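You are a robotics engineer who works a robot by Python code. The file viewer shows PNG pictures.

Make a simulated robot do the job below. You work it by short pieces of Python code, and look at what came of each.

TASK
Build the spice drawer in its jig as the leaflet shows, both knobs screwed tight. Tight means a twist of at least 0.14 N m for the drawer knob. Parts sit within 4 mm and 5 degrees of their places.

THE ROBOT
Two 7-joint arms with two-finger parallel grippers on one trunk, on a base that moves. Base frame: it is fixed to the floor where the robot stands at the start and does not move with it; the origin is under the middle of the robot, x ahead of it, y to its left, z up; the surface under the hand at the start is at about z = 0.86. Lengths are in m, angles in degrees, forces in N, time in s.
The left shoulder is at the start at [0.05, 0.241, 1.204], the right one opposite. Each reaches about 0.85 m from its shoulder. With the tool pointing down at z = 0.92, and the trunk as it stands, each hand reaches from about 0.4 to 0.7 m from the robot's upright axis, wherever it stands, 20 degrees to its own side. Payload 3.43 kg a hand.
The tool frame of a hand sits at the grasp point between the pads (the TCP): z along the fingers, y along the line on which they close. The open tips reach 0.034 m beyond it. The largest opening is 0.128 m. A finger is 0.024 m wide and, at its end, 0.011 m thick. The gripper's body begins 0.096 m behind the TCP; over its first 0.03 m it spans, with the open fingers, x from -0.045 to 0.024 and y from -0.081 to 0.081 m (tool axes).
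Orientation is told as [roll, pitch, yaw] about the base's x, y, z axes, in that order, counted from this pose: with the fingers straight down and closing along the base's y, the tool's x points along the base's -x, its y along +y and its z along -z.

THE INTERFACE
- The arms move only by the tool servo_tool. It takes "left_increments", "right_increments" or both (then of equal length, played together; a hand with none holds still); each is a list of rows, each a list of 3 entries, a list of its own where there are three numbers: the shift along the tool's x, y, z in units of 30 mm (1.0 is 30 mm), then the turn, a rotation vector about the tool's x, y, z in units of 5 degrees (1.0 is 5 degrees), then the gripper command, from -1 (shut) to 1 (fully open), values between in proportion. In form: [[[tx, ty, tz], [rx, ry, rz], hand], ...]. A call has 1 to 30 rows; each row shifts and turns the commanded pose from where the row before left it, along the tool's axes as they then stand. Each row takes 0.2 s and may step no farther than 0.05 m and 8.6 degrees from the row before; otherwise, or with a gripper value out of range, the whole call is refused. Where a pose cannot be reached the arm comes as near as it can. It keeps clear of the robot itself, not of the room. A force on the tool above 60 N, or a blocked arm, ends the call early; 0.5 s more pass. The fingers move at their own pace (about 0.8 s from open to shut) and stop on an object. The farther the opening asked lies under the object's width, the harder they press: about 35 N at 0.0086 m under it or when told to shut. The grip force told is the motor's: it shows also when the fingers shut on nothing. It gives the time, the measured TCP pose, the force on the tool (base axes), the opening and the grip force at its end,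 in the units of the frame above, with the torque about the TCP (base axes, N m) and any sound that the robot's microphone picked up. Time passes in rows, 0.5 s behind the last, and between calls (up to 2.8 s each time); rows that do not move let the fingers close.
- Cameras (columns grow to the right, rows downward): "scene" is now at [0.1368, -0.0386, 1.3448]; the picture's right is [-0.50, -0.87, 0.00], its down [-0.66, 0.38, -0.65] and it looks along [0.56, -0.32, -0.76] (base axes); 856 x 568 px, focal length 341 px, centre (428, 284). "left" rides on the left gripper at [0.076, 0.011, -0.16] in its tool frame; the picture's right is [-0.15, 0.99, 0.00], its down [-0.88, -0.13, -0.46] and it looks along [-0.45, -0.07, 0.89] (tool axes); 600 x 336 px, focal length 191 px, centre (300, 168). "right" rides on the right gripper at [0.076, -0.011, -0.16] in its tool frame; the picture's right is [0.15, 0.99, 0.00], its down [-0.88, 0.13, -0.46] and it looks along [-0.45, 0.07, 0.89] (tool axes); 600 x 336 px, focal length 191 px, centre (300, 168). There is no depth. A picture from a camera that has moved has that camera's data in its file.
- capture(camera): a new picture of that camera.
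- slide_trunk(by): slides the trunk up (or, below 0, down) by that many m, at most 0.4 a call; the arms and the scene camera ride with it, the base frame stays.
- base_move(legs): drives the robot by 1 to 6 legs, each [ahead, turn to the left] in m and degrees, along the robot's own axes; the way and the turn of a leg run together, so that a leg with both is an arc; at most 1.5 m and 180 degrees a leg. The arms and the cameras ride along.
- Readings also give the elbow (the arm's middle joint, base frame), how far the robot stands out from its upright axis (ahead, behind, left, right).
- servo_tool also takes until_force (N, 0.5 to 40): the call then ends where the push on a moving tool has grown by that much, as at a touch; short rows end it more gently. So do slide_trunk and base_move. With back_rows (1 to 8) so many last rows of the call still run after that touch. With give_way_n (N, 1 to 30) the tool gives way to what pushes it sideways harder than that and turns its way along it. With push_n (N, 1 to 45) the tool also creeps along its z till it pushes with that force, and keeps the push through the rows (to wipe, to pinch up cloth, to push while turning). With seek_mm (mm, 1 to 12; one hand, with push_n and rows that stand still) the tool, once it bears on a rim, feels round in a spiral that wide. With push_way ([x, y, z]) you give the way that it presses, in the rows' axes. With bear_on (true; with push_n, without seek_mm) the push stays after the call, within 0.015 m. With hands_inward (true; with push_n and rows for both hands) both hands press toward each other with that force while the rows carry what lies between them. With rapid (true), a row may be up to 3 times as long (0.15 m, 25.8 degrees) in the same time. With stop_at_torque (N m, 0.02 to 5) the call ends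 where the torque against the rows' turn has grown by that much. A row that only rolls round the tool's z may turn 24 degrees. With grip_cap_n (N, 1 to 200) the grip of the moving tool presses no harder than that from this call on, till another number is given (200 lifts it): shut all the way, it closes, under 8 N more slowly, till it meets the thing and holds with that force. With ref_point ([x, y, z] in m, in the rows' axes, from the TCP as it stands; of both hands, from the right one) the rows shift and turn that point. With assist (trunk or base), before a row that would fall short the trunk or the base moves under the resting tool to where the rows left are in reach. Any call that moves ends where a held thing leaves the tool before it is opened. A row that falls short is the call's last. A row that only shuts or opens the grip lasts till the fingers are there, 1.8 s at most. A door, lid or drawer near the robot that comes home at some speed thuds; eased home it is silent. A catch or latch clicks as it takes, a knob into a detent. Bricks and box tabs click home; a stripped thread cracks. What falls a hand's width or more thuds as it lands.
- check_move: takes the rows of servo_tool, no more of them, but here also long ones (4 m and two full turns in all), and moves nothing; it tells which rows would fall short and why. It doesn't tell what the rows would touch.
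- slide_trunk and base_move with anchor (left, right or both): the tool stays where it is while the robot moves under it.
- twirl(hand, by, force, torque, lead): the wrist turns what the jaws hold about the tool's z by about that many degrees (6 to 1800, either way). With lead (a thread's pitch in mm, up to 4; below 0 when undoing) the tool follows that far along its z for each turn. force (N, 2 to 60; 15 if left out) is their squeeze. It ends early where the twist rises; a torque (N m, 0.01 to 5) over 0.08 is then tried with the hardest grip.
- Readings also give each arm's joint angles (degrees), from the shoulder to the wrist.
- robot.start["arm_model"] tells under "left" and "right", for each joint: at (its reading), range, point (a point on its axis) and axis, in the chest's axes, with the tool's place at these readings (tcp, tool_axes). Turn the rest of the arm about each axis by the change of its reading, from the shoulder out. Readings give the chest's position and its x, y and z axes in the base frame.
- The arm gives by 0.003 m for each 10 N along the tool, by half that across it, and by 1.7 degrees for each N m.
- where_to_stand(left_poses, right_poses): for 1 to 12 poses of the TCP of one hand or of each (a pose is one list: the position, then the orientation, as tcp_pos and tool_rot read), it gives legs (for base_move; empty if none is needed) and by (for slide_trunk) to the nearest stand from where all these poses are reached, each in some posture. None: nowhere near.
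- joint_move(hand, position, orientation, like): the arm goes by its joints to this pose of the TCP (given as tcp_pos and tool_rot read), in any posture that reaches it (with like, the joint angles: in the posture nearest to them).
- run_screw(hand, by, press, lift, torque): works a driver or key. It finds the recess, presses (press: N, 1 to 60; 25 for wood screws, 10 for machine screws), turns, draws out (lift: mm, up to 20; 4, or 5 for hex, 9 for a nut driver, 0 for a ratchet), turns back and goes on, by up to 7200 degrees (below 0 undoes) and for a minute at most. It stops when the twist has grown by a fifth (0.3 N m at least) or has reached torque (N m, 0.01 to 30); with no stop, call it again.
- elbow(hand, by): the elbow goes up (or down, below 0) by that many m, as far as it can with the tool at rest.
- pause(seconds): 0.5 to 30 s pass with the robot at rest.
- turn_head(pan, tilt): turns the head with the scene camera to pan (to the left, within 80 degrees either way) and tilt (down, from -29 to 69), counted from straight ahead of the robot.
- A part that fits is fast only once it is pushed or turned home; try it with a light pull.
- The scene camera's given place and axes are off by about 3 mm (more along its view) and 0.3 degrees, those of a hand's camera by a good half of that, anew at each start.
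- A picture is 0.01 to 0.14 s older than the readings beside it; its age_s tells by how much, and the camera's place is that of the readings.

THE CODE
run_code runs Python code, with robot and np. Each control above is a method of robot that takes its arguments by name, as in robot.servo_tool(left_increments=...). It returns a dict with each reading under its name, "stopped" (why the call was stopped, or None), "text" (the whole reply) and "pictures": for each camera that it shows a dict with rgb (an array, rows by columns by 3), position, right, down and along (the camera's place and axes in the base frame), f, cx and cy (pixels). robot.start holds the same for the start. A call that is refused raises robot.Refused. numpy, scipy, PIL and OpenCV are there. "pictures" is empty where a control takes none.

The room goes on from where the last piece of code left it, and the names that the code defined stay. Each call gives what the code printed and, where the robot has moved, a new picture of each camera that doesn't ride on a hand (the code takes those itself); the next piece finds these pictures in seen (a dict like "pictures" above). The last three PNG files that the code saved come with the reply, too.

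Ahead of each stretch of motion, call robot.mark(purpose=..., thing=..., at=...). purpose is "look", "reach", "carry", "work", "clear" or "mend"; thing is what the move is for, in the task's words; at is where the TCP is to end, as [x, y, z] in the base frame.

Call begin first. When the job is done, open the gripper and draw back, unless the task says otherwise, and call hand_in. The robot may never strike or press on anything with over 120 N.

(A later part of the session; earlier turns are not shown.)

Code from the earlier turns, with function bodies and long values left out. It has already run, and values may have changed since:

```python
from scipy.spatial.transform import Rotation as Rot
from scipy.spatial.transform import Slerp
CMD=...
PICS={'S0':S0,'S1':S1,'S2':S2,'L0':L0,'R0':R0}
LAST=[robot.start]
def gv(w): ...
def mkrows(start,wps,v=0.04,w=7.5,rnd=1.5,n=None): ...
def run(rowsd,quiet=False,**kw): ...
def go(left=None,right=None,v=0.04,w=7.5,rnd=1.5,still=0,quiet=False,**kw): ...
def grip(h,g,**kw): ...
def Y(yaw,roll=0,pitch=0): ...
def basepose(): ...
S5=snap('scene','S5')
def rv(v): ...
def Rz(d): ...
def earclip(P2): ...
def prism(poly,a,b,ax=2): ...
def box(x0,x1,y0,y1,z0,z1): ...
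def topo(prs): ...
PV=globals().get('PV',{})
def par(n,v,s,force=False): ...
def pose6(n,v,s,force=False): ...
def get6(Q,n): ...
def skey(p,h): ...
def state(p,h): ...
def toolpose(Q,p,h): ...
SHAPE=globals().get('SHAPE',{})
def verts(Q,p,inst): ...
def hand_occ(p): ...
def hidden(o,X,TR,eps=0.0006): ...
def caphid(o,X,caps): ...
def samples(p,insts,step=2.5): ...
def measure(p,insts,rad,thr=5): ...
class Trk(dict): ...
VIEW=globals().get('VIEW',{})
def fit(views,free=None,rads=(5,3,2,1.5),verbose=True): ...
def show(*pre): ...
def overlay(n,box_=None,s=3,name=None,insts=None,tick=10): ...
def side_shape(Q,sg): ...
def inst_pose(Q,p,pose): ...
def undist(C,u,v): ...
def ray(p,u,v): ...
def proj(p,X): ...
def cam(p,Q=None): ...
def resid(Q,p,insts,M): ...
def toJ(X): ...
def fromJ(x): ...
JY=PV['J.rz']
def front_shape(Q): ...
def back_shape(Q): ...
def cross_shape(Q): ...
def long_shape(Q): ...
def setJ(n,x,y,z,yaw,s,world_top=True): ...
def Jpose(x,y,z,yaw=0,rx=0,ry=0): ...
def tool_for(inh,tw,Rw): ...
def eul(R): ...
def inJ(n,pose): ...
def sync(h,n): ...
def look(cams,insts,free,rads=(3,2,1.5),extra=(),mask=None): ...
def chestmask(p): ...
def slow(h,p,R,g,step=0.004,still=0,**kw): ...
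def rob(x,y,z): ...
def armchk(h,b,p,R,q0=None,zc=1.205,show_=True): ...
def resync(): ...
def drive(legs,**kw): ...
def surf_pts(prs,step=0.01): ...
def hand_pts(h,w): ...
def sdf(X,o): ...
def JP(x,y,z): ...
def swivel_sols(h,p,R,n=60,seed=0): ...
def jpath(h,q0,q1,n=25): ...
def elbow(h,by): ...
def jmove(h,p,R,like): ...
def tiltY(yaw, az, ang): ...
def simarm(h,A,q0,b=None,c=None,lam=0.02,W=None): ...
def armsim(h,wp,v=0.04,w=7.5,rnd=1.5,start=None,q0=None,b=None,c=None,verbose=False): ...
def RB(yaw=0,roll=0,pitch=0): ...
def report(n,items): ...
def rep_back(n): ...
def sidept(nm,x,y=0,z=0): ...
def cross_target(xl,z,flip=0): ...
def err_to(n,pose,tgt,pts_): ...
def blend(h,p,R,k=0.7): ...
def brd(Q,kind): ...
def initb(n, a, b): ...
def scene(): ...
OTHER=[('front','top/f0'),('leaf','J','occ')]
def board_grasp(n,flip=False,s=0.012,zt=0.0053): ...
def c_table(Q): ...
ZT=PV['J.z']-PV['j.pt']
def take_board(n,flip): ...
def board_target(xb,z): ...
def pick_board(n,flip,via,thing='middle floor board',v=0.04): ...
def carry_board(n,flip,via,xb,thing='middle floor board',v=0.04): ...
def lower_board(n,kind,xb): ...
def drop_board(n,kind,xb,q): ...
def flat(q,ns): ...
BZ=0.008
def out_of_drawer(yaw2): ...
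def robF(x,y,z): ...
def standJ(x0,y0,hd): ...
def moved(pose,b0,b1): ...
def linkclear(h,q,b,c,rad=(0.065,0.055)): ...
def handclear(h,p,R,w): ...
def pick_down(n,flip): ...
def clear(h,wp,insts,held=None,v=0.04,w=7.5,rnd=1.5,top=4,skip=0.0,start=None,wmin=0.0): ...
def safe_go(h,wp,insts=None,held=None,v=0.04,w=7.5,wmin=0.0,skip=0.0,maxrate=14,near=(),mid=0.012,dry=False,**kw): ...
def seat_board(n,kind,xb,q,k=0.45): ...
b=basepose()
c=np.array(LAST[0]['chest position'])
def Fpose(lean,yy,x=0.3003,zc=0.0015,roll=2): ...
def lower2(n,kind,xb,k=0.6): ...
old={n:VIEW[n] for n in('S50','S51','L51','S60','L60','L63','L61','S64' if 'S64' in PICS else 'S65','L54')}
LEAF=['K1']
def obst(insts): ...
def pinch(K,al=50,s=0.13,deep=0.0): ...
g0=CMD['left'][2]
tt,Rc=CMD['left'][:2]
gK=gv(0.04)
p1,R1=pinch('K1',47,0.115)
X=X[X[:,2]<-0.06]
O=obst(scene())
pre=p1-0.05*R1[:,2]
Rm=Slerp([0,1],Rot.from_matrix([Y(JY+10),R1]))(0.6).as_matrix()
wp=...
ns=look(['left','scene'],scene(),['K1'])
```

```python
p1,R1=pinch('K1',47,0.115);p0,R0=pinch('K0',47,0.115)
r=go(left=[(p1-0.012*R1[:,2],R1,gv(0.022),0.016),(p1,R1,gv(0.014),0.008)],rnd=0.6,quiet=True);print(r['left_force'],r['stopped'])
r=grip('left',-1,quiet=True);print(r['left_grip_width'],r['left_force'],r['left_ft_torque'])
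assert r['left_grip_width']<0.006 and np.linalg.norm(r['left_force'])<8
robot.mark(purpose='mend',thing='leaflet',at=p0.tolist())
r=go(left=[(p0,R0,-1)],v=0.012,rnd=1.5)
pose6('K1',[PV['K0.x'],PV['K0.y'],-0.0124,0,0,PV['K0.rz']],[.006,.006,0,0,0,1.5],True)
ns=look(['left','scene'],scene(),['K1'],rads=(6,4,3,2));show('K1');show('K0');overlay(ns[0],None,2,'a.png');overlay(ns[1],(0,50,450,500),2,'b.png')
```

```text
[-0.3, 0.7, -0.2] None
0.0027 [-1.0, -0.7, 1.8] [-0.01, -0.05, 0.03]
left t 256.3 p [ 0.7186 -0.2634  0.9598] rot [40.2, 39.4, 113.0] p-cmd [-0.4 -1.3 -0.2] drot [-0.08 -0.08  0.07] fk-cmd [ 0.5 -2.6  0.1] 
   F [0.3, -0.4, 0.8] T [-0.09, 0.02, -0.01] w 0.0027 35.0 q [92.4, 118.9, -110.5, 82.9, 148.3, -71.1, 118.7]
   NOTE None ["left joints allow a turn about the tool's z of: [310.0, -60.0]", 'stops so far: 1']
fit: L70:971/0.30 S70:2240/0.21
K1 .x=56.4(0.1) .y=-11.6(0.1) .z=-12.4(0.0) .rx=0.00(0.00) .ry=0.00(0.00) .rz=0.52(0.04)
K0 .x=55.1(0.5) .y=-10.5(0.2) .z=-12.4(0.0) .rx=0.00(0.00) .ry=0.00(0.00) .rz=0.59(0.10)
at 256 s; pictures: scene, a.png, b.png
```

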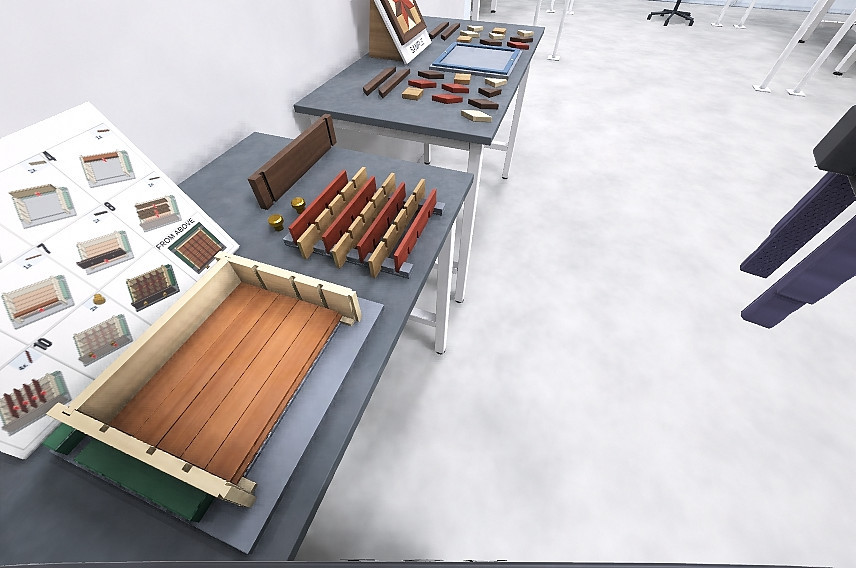

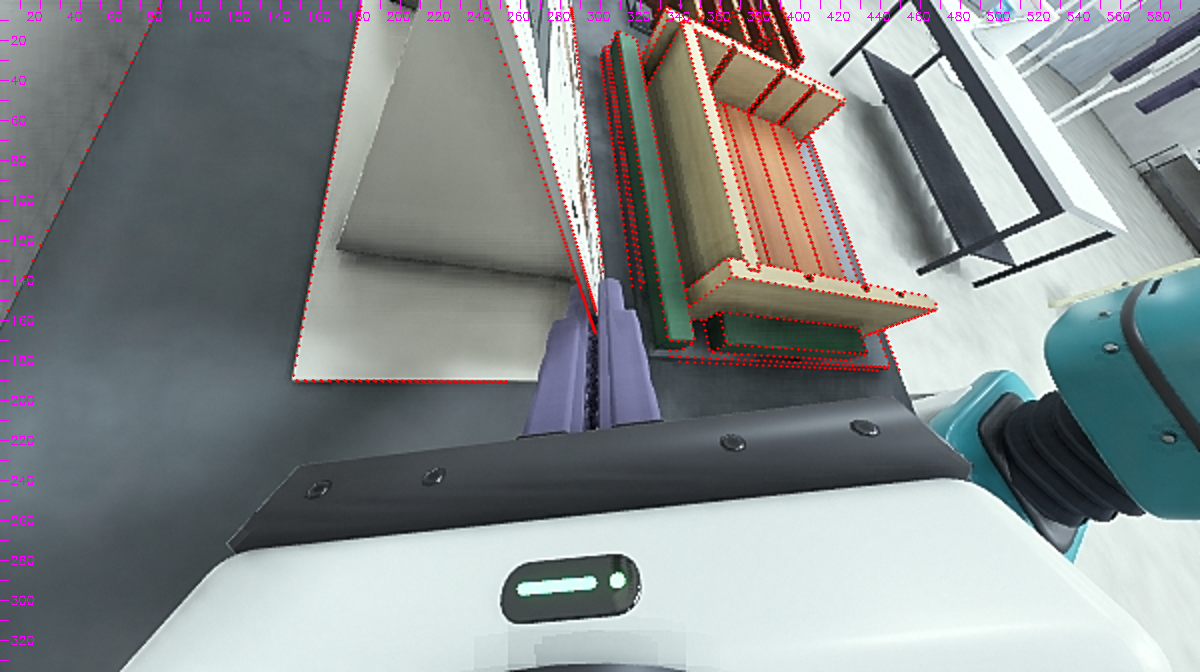

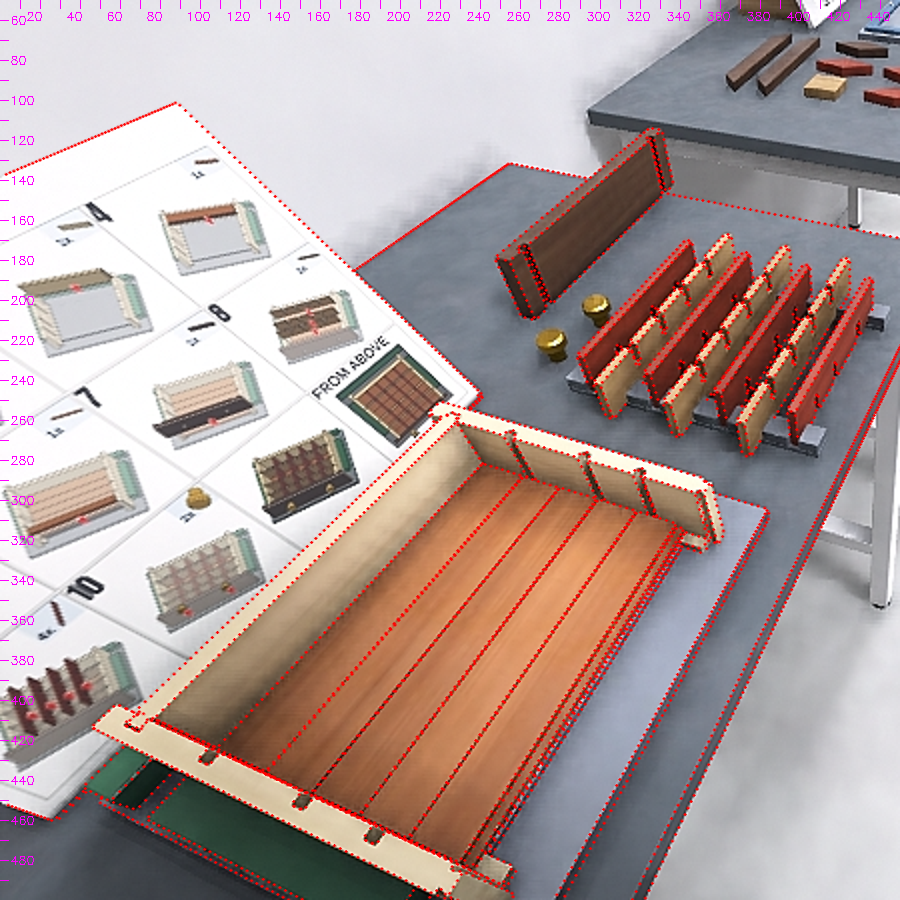

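```python
tt,Rc=CMD['left'][:2];gA_=gv(0.038)
Rm=Slerp([0,1],Rot.from_matrix([Y(JY+20),Rc]))(0.45).as_matrix()
wpk=[(tt-0.002*Rc[:,2],Rc,gv(0.03),0.001),(tt-0.06*Rc[:,2],Rc,gA_,0.025),(JP(0.07,0.27,1.005),Rm,gA_),(JP(-0.005,0.21,1.015),Y(JY+5),gA_),(JP(-0.044,0.05,1.02),Y(JY-70),gA_)]
clear('left',wpk,scene(),skip=0.25);Q0=armsim('left',wpk,v=0.036)
gA,RA,wA=board_grasp('pA',False);tf,Rf=inst_pose(PV,S5,'top/f0')
qr=LAST[0]['right_joint angles']
for x0,y0,hd in[(-0.522,-0.06,8),(-0.522,-0.08,4),(-0.522,-0.04,12),(-0.522,-0.08,10)]:
    b,c=standJ(x0,y0,hd);c[2]=1.197;st=moved(wpk[-1],basepose(),b);print('--',x0,y0,hd,np.round(toJ(st[0]),3))
    wp=[(gA+[0,0,0.06],RA,gA_),(gA,RA,gA_),(gA+[0,0,0.04],RA,-1),(JP(-0.21,0.32,1.0),RA,-1),(JP(-0.238,0.012,1.0),RA,-1),(JP(-0.238,0.012,0.925),RA,-1)]
    Q=armsim('left',wp,start=st,q0=Q0[-1,:7],b=b,c=c)
    sr=moved(CMD['right'],basepose(),b)
    for yw,dirn in[(90,-1),(-90,1)]:
        gf=JP(0.099,-0.49,ZT+0.077)
        wp=[(gf+[0,0,0.06],Y(JY+yw),0),(gf,Y(JY+yw),0),(gf+[0,0,0.09],Y(JY+yw),0),(JP(-0.12,-0.36,1.04),Y(JY+yw+dirn*50),0),(JP(-0.18,-0.17,1.04),Y(JY+yw+dirn*120),0),(JP(-0.26,-0.02,1.03),Y(JY+yw+dirn*180),0),(JP(-0.26,-0.02,0.95),Y(JY+yw+dirn*180),0)]
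        armsim('right',wp[:2],start=sr,q0=qr,b=b,c=c);armsim('right',wp,start=sr,q0=qr,b=b,c=c)
```

```text
clear hand [(19, 'leaflet', 0.0), (40, 'back:bk0', 0.64), (40, 'sideL:sL0', 0.62), (88, 'jig:J2', 0.48)]
sim left rows 30 err 0.0 rate [1 4 3 4 4 4 6] margin [78 22 37 13 16 15 53] end [  80   81  -70  119   94 -100   39]
-- -0.522 -0.06 8 [-0.217  0.366  0.147]
sim left rows 32 err 0.0 rate [ 4  8  5  7  7  6 10] margin [85 42 60 12 69 13 85] end [ 78  20 -87 124  80 -95   5]
sim right rows 10 err 0.0 rate [ 4  6  1 14  5  4 11] margin [73 74 69 27 58  1 86] end [ 82  51 -78  48  82 -91 -86]
sim right rows 39 err 0.0 rate [30 10 27 15 15 27 16] margin [17  7 15 14 13  1  0] end [ 149  -16 -132  123  151  -28  172]
sim right rows 24 err 0.0 rate [4 2 1 6 2 4 5] margin [73 74 68 27 58  1 78] end [ 82  51 -79  48  83 -90  94]
sim right rows 52 err 0.0 rate [ 5  7  5 15  6  5  5] margin [73 34 60 14 58  1 76] end [ 83  11 -87 123  85 -95  29]
-- -0.522 -0.08 4 [-0.188  0.324  0.147]
sim left rows 31 err 0.0 rate [ 4  9  5  7  7  7 10] margin [85 50 61  8 69 13 81] end [ 77  28 -86 130  80 -96   6]
sim right rows 10 err 0.0 rate [ 4  7  2 15  5  4 12] margin [73 65 68 27 58  1 87] end [ 83  42 -79  44  82 -91 -85]
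sim right rows 38 err 0.0 rate [42  9 37 16 22 41 17] margin [20  4 18 19 14  1  0] end [ 147  -19 -129  116  150  -32  172]
sim right rows 24 err 0.0 rate [4 3 1 6 2 4 5] margin [73 65 67 27 58  1 77] end [ 83  42 -80  44  82 -91  95]
sim right rows 52 err 0.0 rate [ 4  7  5 16  6  4  6] margin [73 26 60 19 58  1 74] end [ 83   4 -87 116  85 -95  26]
-- -0.522 -0.04 12 [-0.248  0.406  0.147]
sim left rows 32 err 0.0 rate [4 8 5 7 6 6 9] margin [85 34 59 16 69 13 88] end [ 79  12 -88 118  80 -95   4]
sim right rows 11 err 0.0 rate [ 4  5  1 13  4  5 11] margin [73 74 70 27 58  1 84] end [ 81  60 -77  51  84 -90 -88]
sim right rows 39 err 0.0 rate [35 12 34 15 14 30 16] margin [14 10 11  9 12  1  0] end [ 152  -13 -136  130  152  -24  172]
sim right rows 25 err 0.0 rate [4 2 1 5 2 5 5] margin [73 74 68 27 58  1 80] end [ 81  60 -79  51  84 -90  92]
sim right rows 53 err 0.0 rate [ 5  7  5 15  7  5  5] margin [73 41 60  9 58  1 79] end [ 83  19 -87 130  86 -95  33]
-- -0.522 -0.08 10 [-0.233  0.357  0.147]
sim left rows 32 err 0.0 rate [ 4  8  5  7  7  6 10] margin [85 44 61 14 69 13 81] end [ 78  22 -86 125  80 -96   2]
sim right rows 10 err 0.0 rate [ 4  5  1 13  5  5 11] margin [73 77 69 27 58  1 91] end [ 81  55 -78  55  83 -91 -81]
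sim right rows 38 err 0.0 rate [29 10 26 14 15 27 16] margin [17  6 15 14 10  1  0] end [ 149  -17 -132  121  154  -29  172]
sim right rows 24 err 0.0 rate [4 2 1 5 2 5 5] margin [73 77 68 27 58  1 73] end [ 82  55 -79  55  84 -90  99]
sim right rows 53 err 0.0 rate [ 5  6  5 14  6  5  5] margin [73 32 60 14 58  1 72] end [ 83  10 -87 121  85 -95  31]
at 256 s; pictures: none, as the robot has not moved
```

```python
robot.mark(purpose='clear',thing='leaflet',at=wpk[-1][0].tolist())
r=safe_go('left',wpk,skip=0.25,v=0.036)
robot.mark(purpose='reach',thing='last floor board',at=gA.tolist())
hd=basepose()[2]-JY
r=drive([[0,-90-hd],[0.33,0],[0,98]]);print(r['stopped'])
print(toJ(np.r_[basepose()[:2],0]),basepose()[2]-JY,toJ(np.array(r['chest position'])))
ns=look(['scene','left'],scene(),['K1','pA']);sync('left',ns[1]);show('K1');show('pA');overlay(ns[0],None,2,'a.png')
```

```text
clear hand [(19, 'leaflet', 0.0), (40, 'back:bk0', 0.64), (40, 'sideL:sL0', 0.62), (88, 'jig:J2', 0.48)]
sim left rows 30 err 0.0 rate [1 4 3 4 4 4 6] margin [78 22 37 13 16 15 53] end [  80   81  -70  119   94 -100   39]
left t 263.9 p [ 0.5486 -0.3955  1.0194] rot [0.4, 0.1, -75.9] p-cmd [ 0.5  0.1 -0.6] drot [ 0.19 -0.36 -0.06] fk-cmd [ 0.  -0.2  0.1] 
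   F [-0.1, 0.2, -0.4] T [0.01, -0.01, -0.04] w 0.0376 0.0 q [76.4, 80.6, -66.1, 119.5, 93.0, -100.4, 39.2]
   NOTE None ["left joints allow a turn about the tool's z of: [210.0, -130.0]", 'stops so far: 1']
base [  0.0645  -0.4661 -78.7   ] T [-0.1933 -0.7102] -72.7 stands [0.43, 0.28, 0.609, 0.594] chest [0.0655, -0.4647, 1.207]
left t 271.9 p [ 0.5081 -0.7422  1.0185] rot [0.2, -0.1, -77.9] p-cmd [1.3 1.8 0.8] drot [0. 0. 0.] fk-cmd [-1.3 -1.8 -0.8] 
   F [0.4, -0.5, 0.3] T [-0.03, 0.03, 0.01] w 0.0376 0.2 q [76.3, 80.7, -66.0, 119.5, 93.0, -100.2, 39.0]
right t 271.9 p [-0.1849 -0.8848  1.1113] rot [0.0, 0.3, -18.2] p-cmd [ 0.8 -0.9  1.3] drot [0. 0. 0.] fk-cmd [-0.8  0.9 -1.3] 
   F [-0.2, -0.1, 0.3] T [0.03, 0.01, -0.01] w 0.0604 0.0 q [92.9, 70.1, -65.7, 117.3, 104.1, -113.6, -9.9]
   NOTE stopped in leg 3: the robot was blocked (the scanner: something stands in the base's way); the commanded pose is now the measured one ['stops so far: 2', "stopped in leg 3: the robot was blocked (the scanner: something stands in the base's way); the commanded pose is now the measured one"]
stopped in leg 3: the robot was blocked (the scanner: something stands in the base's way); the commanded pose is now the measured one
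[-0.5179 -0.0693 -0.8728] -72.85537297372214 [-0.5171 -0.0678  0.3342]
fit: S71:1706/0.17 L71:1263/0.18
sync left true-cmd [0.49 1.96 0.91] [ 0.02 -0.07  0.03]
K1 .x=59.5(5.3) .y=-10.7(0.2) .z=-12.4(0.0) .rx=0.00(0.00) .ry=0.00(0.00) .rz=0.41(0.18)
pA .x=451.1(0.1) .y=54.1(0.1) .z=0.0(0.0) .rx=0.00(0.00) .ry=0.00(0.00) .rz=-6.17(0.04)
at 272 s; pictures: scene, a.png
```

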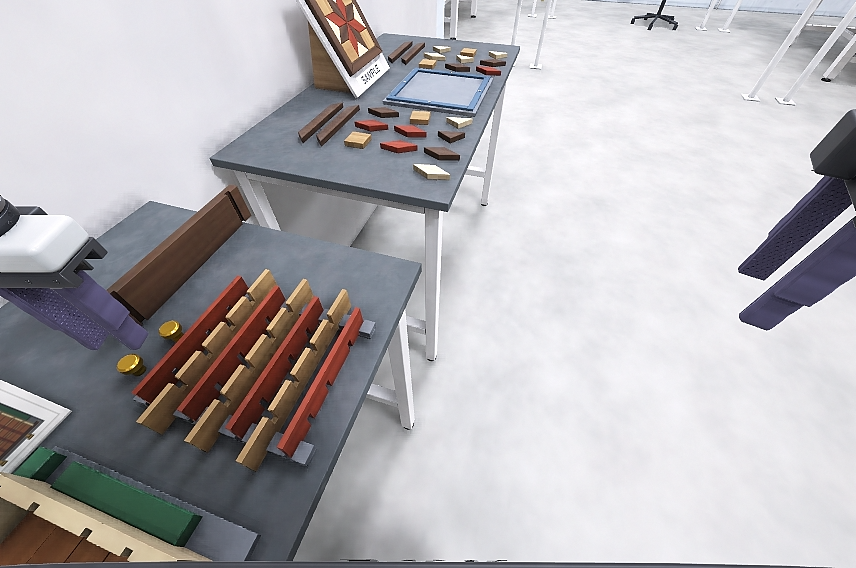

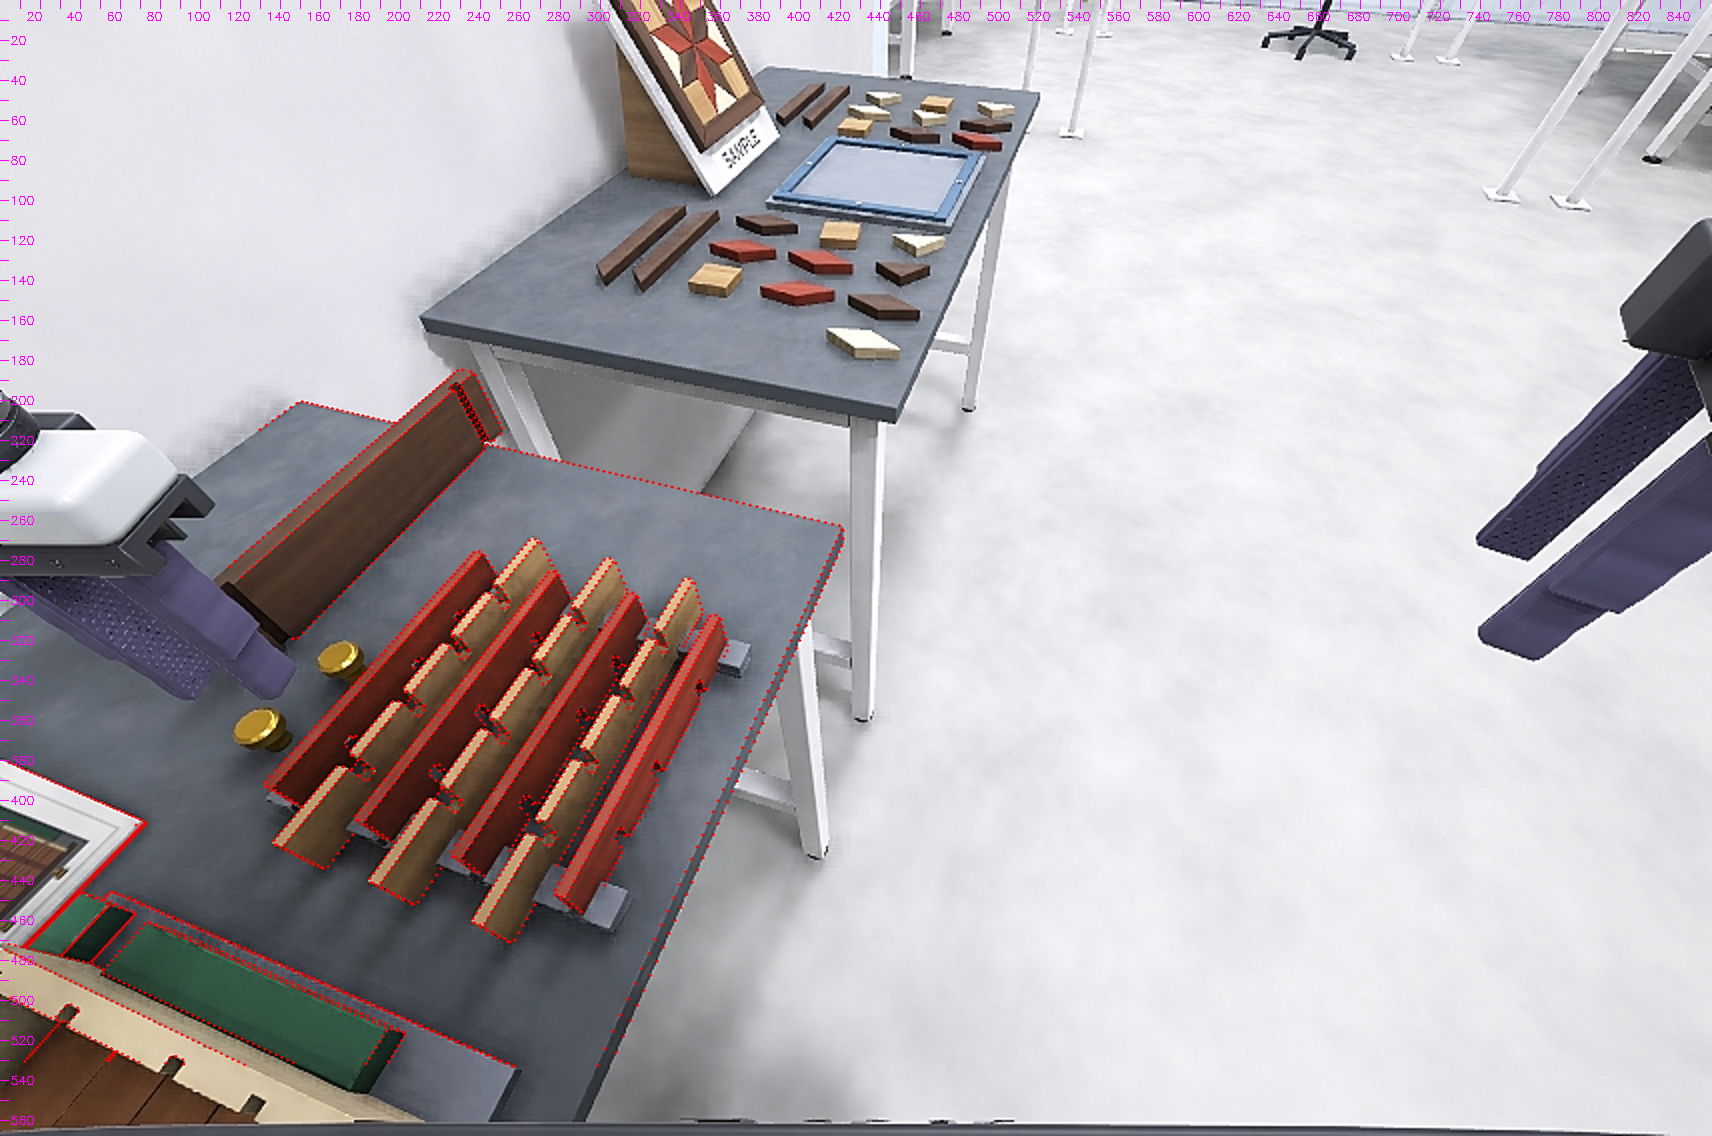

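```python
PV['K1.x']=0.0564;PV['K1.y']=-0.0116;PV['K1.rz']=0.52
r=drive([[-0.04,0],[-0.012,45],[0,38]]);print(r['stopped'])
print(toJ(np.r_[basepose()[:2],0]),basepose()[2]-JY,toJ(np.array(r['chest position'])))
ns=look(['scene','left'],scene(),['pA']);sync('left',ns[1]);show('pA');overlay(ns[0],None,2,'a.png')
```

```text
base [ 0.0515 -0.4156  6.4   ] T [-0.2115 -0.6613] 12.4 stands [0.43, 0.28, 0.609, 0.594] chest [0.0512, -0.4148, 1.21]
left t 277.0 p [ 0.3668 -0.0012  1.0188] rot [0.3, -0.1, 7.0] p-cmd [-0.5 -0.6 -0.1] drot [0. 0. 0.] fk-cmd [0.5 0.6 0.1] 
   F [0.5, -0.3, -0.6] T [0.01, -0.02, -0.01] w 0.0376 0.1 q [76.1, 80.8, -66.0, 119.5, 93.0, -100.2, 39.0]
right t 277.0 p [ 0.4461 -0.7029  1.1115] rot [-0.1, 0.3, 66.7] p-cmd [-0.5 -0.9 -0.3] drot [0. 0. 0.] fk-cmd [0.5 0.9 0.3] 
   F [0.9, 0.0, 0.6] T [0.04, 0.01, 0.04] w 0.0604 0.0 q [92.9, 70.0, -65.6, 117.3, 104.0, -113.6, -9.9]
   NOTE None ['stops so far: 2']
None
[-0.536  -0.0204 -0.8728] 12.244627026277858 [-0.5364 -0.0196  0.3372]
fit: S72:3259/0.17 L72:432/0.24
sync left true-cmd [-0.01  0.25 -0.33] [ 0.06  0.01 -0.02]
pA .x=451.1(0.2) .y=54.2(0.2) .z=0.0(0.0) .rx=0.00(0.00) .ry=0.00(0.00) .rz=-6.11(0.15)
at 277 s; pictures: scene, a.png
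```

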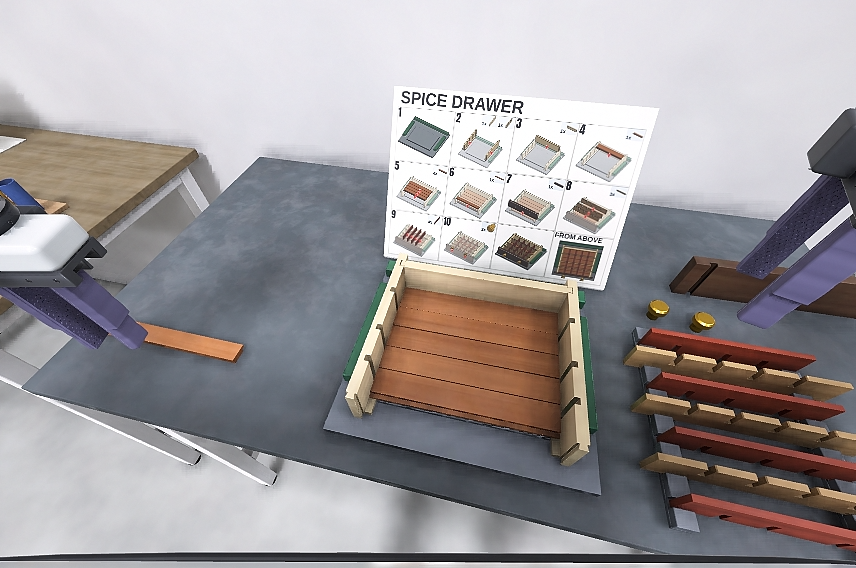

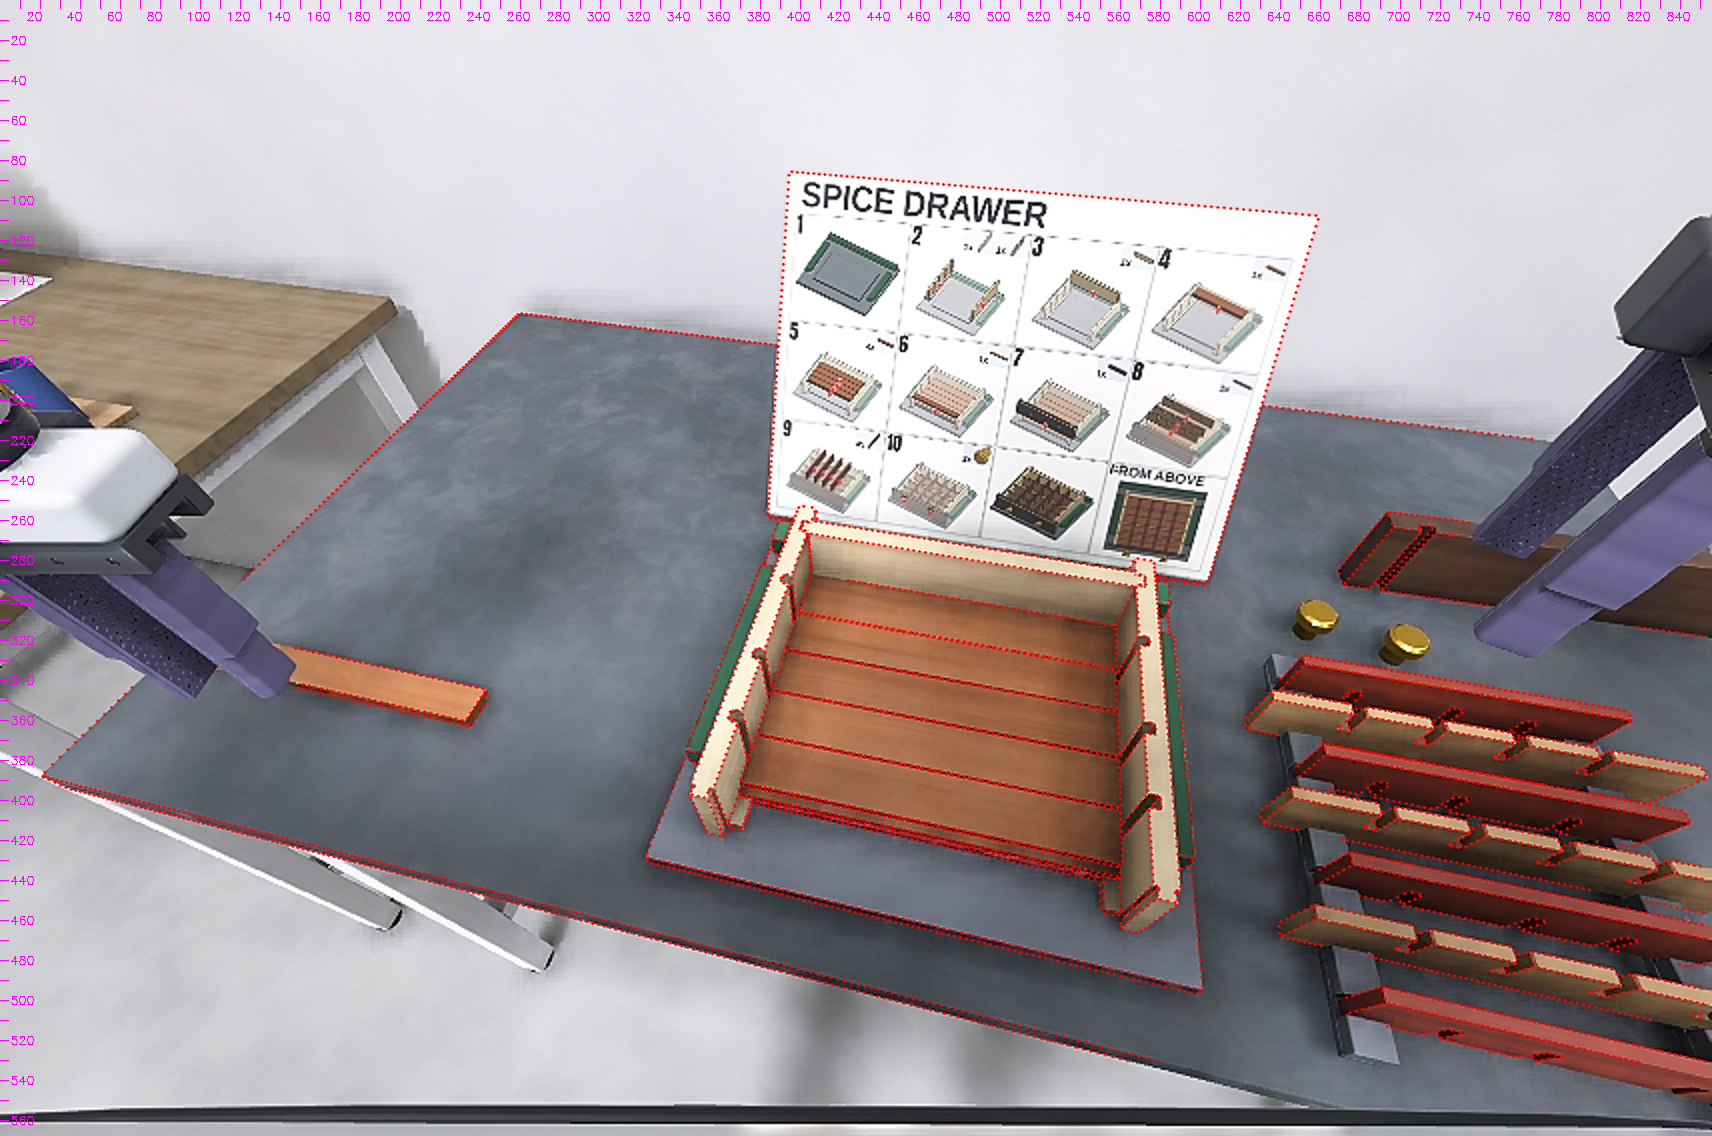

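```python
gA,RA,wA=board_grasp('pA',False,zt=0.0045)
robot.mark(purpose='reach',thing='last floor board',at=gA.tolist())
wp=[(gA+[0,0,0.05],RA,gv(wA+0.009)),(gA+[0,0,0.012],RA,gv(wA+0.008),0.016)]
r=safe_go('left',wp,v=0.036)
ns=look(['left','scene'],scene(),['pA']);sync('left',ns[0]);show('pA');gA,RA,wA=board_grasp('pA',False,zt=0.0045);print((CMD['left'][0]-gA)*1e3);overlay(ns[0],(200,0,400,220),5,'a.png')
```

```text
clear hand [(8, 'brd6:pA0', 0.99), (17, 'table:TB0', 0.99), (241, 'jig:J0', 0.0), (244, 'jig:J3', 0.0)]
sim left rows 18 err 0.0 rate [2 1 1 2 1 2 9] margin [94 66 74 24 71 15 92] end [ 67  73 -73  96  83 -86 -80]
left t 281.2 p [0.4375 0.067  0.9117] rot [0.3, -0.1, -96.0] p-cmd [-0.7 -0.7  0.8] drot [-0.13 -0.29  0.11] fk-cmd [-1.4 -0.7 -0.6] 
   F [0.8, 0.8, -0.4] T [0.02, 0.01, 0.01] w 0.0365 0.1 q [65.2, 72.6, -71.2, 95.6, 82.5, -85.5, -80.4]
   NOTE None ["left joints allow a turn about the tool's z of: [90.0, -250.0]", 'stops so far: 2']
fit: L73:173/0.14 S73:3246/0.17
sync left true-cmd [-0.91 -0.46  0.55] [-0.17 -0.24  0.1 ]
pA .x=451.1(0.2) .y=54.2(0.2) .z=0.0(0.0) .rx=0.00(0.00) .ry=0.00(0.00) .rz=-6.22(0.09)
[-0.9643 -0.4057 12.5521]
at 281 s; pictures: scene, a.png
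```

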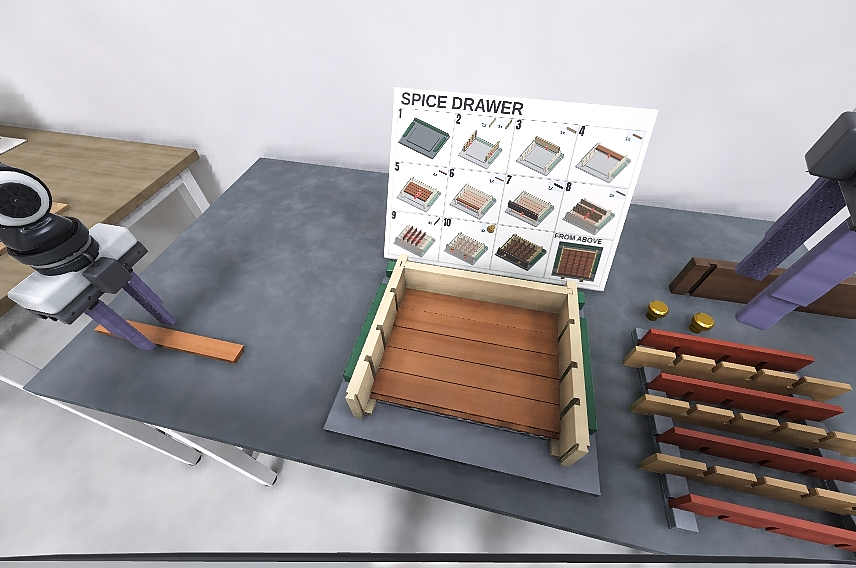

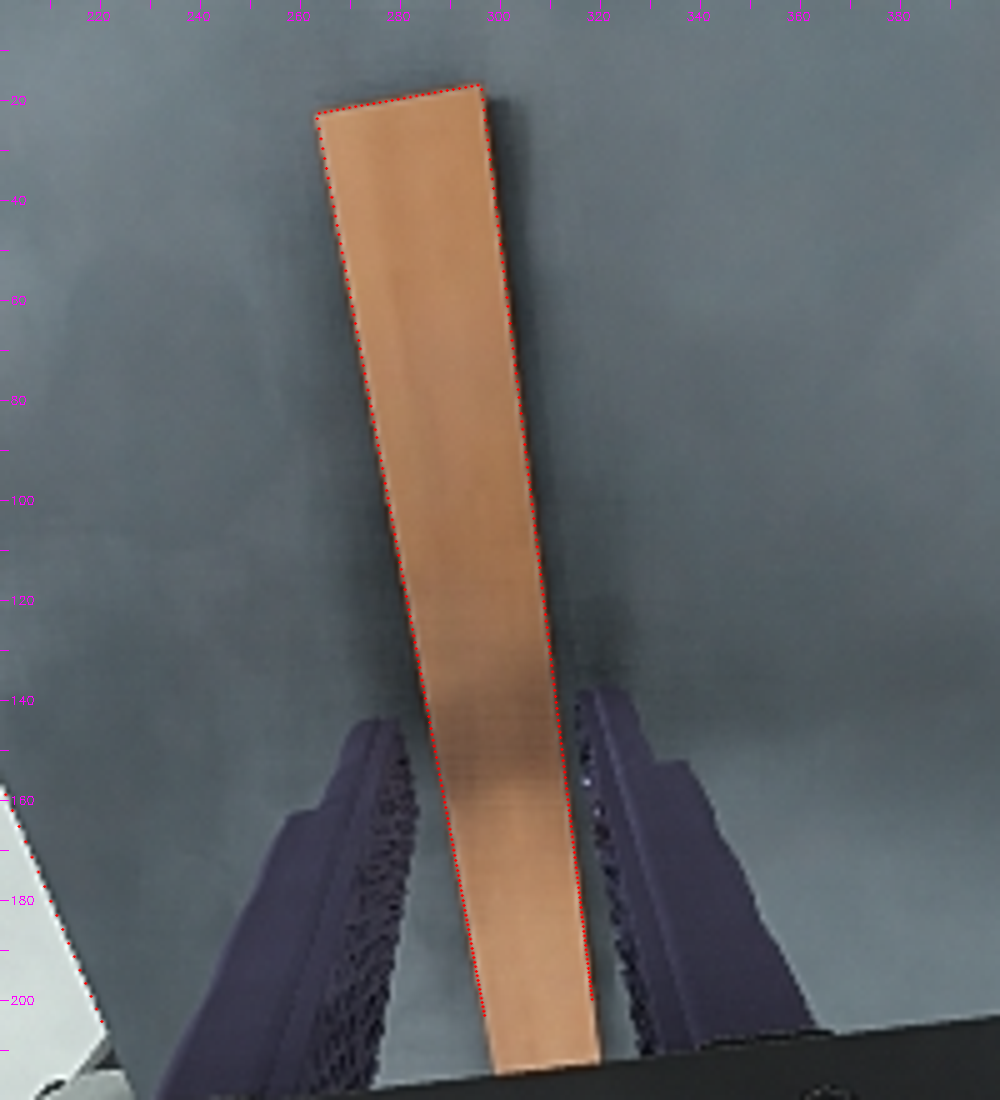

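```python
p1,R1=blend('left',gA,RA,0.7)
r=slow('left',p1,R1,gv(wA+0.007),step=0.004,quiet=True)
ns=look(['left','scene'],scene(),[],rads=(2,1.5));sync('left',ns[0]);print('tip',(CMD['left'][0][2]-0.034-ZT)*1e3)
assert 0.003<CMD['left'][0][2]-0.034-ZT<0.006
xb=-0.2200
via=[(JP(-0.21,0.32,0.99),RA,-1),(JP(-0.228,0.17,1.003),RA,-1)]
kind=carry_board('pA',False,via,xb,thing='last floor board',v=0.036)
ns=look(['left','scene'],scene()+[(kind,'left/pAh')],['pAh'],rads=(4,3,2,1.5));show('pAh');sync('left',ns[0])
e=err_to(ns[0],'left/pAh',board_target(xb,0.0697),[[0,0.129,0],[0,-0.129,0]])
overlay(ns[0],(200,0,400,220),5,'a.png');overlay(ns[1],(320,280,620,500),4,'b.png')
```

```text
fit: L74:173/0.14 S74:3242/0.18
sync left true-cmd [0.2  0.63 0.  ] [ 0.28  0.23 -0.18]
tip 4.503164272097404
width 0.0274 expected 0.0285 35.5 [-0.7, -0.2, 0.4]
in hand [ 12.6135  14.528  -38.4104]
clear hand [(27, 'sideL:sL0', 0.6), (27, 'table:TB0', 0.0), (62, 'brd:q50', 0.99), (63, 'brd:q40', 0.99)]
clear part [(5, 'sideL:sL0', 0.99), (5, 'sideR:sR0', 0.99), (22, 'table:TB0', 0.0), (56, 'jig:J3', 0.33)]
sim left rows 19 err 0.0 rate [2 7 1 6 2 3 7] margin [89 29 68 19 76  9 91] end [  79    7  -79  113   84 -103    2]
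left t 287.8 p [ 0.357  -0.4139  0.9867] rot [0.1, -0.2, -95.7] p-cmd [ 1.9 -0.7  0.2] drot [-0.21 -0.08  0.13] fk-cmd [ 2.8 -0.8 -0.3] 
   F [-0.4, 0.1, -0.4] T [-0.01, 0.01, 0.0] w 0.0274 34.9 q [86.3, 7.5, -82.9, 112.2, 89.0, -97.4, 2.2]
   NOTE None ["left joints allow a turn about the tool's z of: [170.0, -170.0]", 'stops so far: 2']
fit: L75:476/0.15 S75:2477/0.18
pAh .x=12.6(0.1) .y=14.3(0.1) .z=-37.9(0.3) .rx=-0.32(0.21) .ry=0.39(0.68) .rz=90.12(0.07)
sync left true-cmd [1.71 0.04 0.46] [-0.09 -0.06  0.11]
err mm [[1.33, 0.21, 5.68], [2.39, 0.22, 7.49]] rot [-0.4   0.32  0.23]
at 288 s; pictures: scene, a.png, b.png
```

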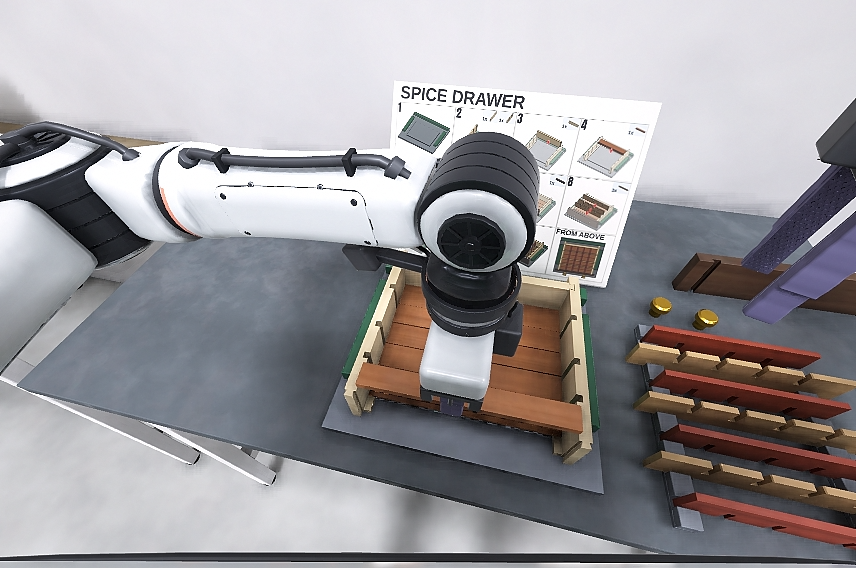

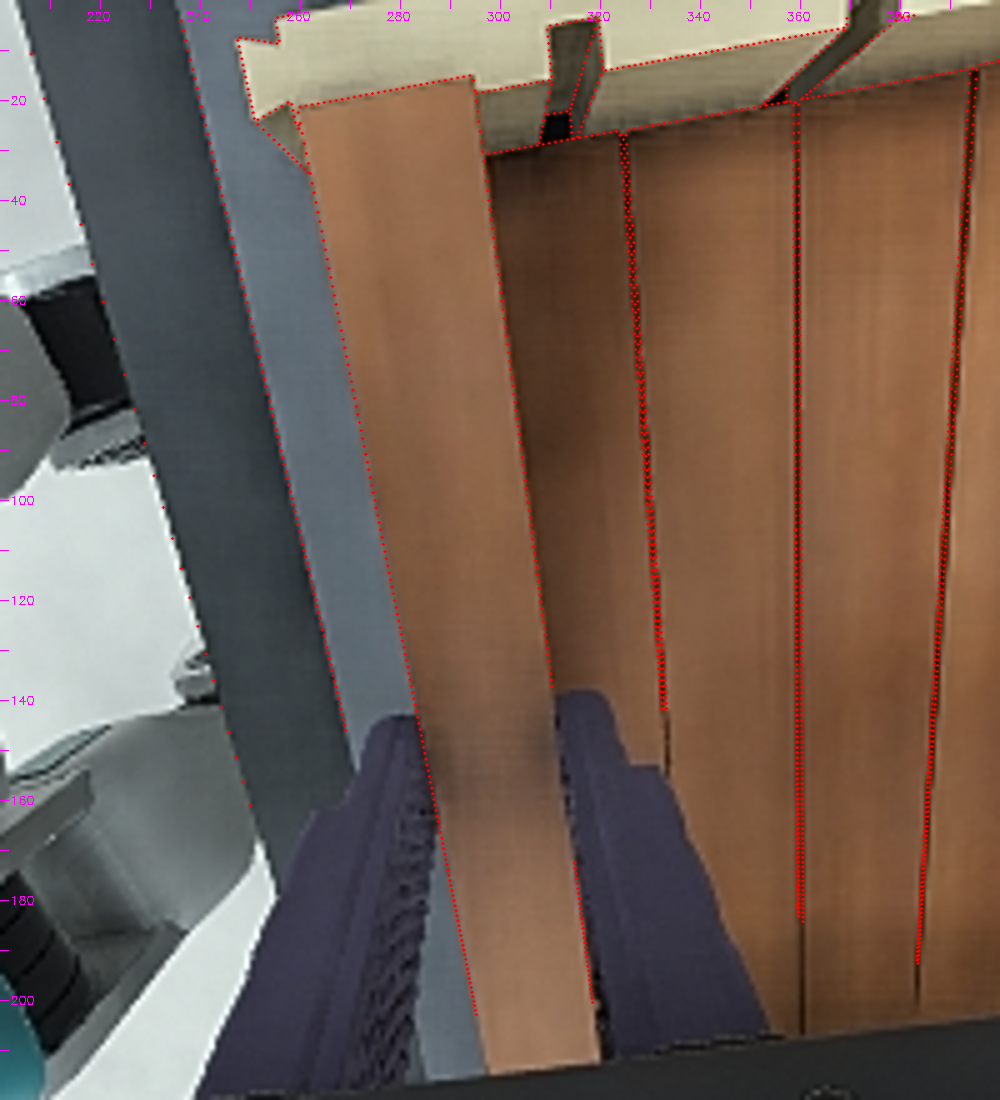

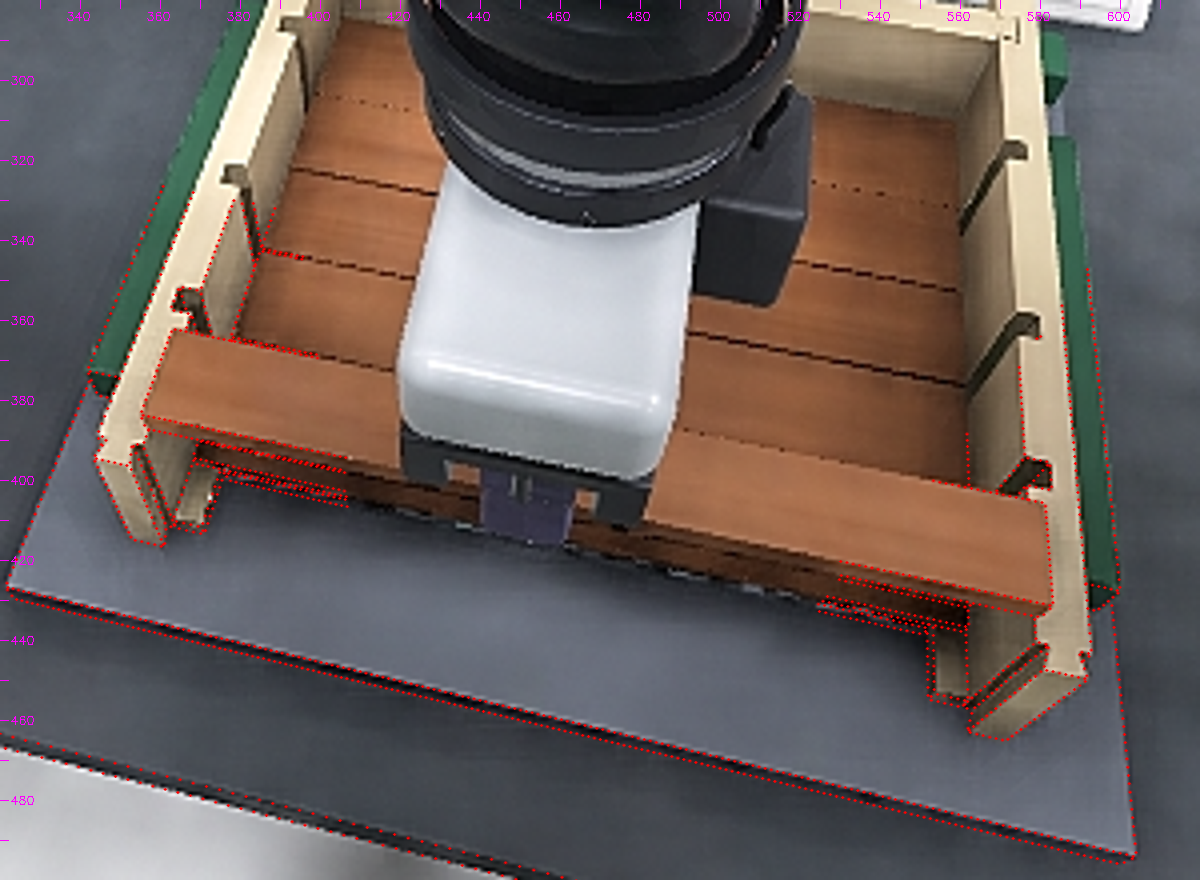

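```python
xb=-0.2206
p1,R1=blend('left',*tool_for('pAh',*board_target(xb,0.0697+0.002)),0.7)
p2=p1-[0,0,0.0697+0.002-(BZ+0.007)]
rows=mkrows(CMD['left'],[(p1,R1,-1,0.002),(p1-[0,0,0.006],R1,-1,0.003),(p2+[0,0,0.008],R1,-1,0.005),(p2,R1,-1,0.003)],rnd=0)
r=run({'left':rows},until_force=2,quiet=True)
n2=look(['left','scene'],scene()+[(kind,'left/pAh')],['pAh'],rads=(3,2,1.5));sync('left',n2[0]);show('pAh')
e=err_to(n2[0],'left/pAh',board_target(xb,BZ+0.007),[[0,0.129,0],[0,-0.129,0]])
overlay(n2[0],(200,0,400,220),5,'a.png');overlay(n2[1],(320,280,620,500),4,'b.png')
```

```text
fit: L76:421/0.23 S76:2571/0.19
sync left true-cmd [ 0.23 -0.1   1.16] [-0.26  0.24  0.2 ]
pAh .x=11.3(0.2) .y=14.3(0.1) .z=-37.7(0.4) .rx=-0.14(0.24) .ry=0.38(0.71) .rz=90.09(0.07)
err mm [[0.32, 1.11, 0.89], [1.42, 1.11, 1.91]] rot [-0.23  0.3   0.24]
at 291 s; pictures: scene, a.png, b.png
```

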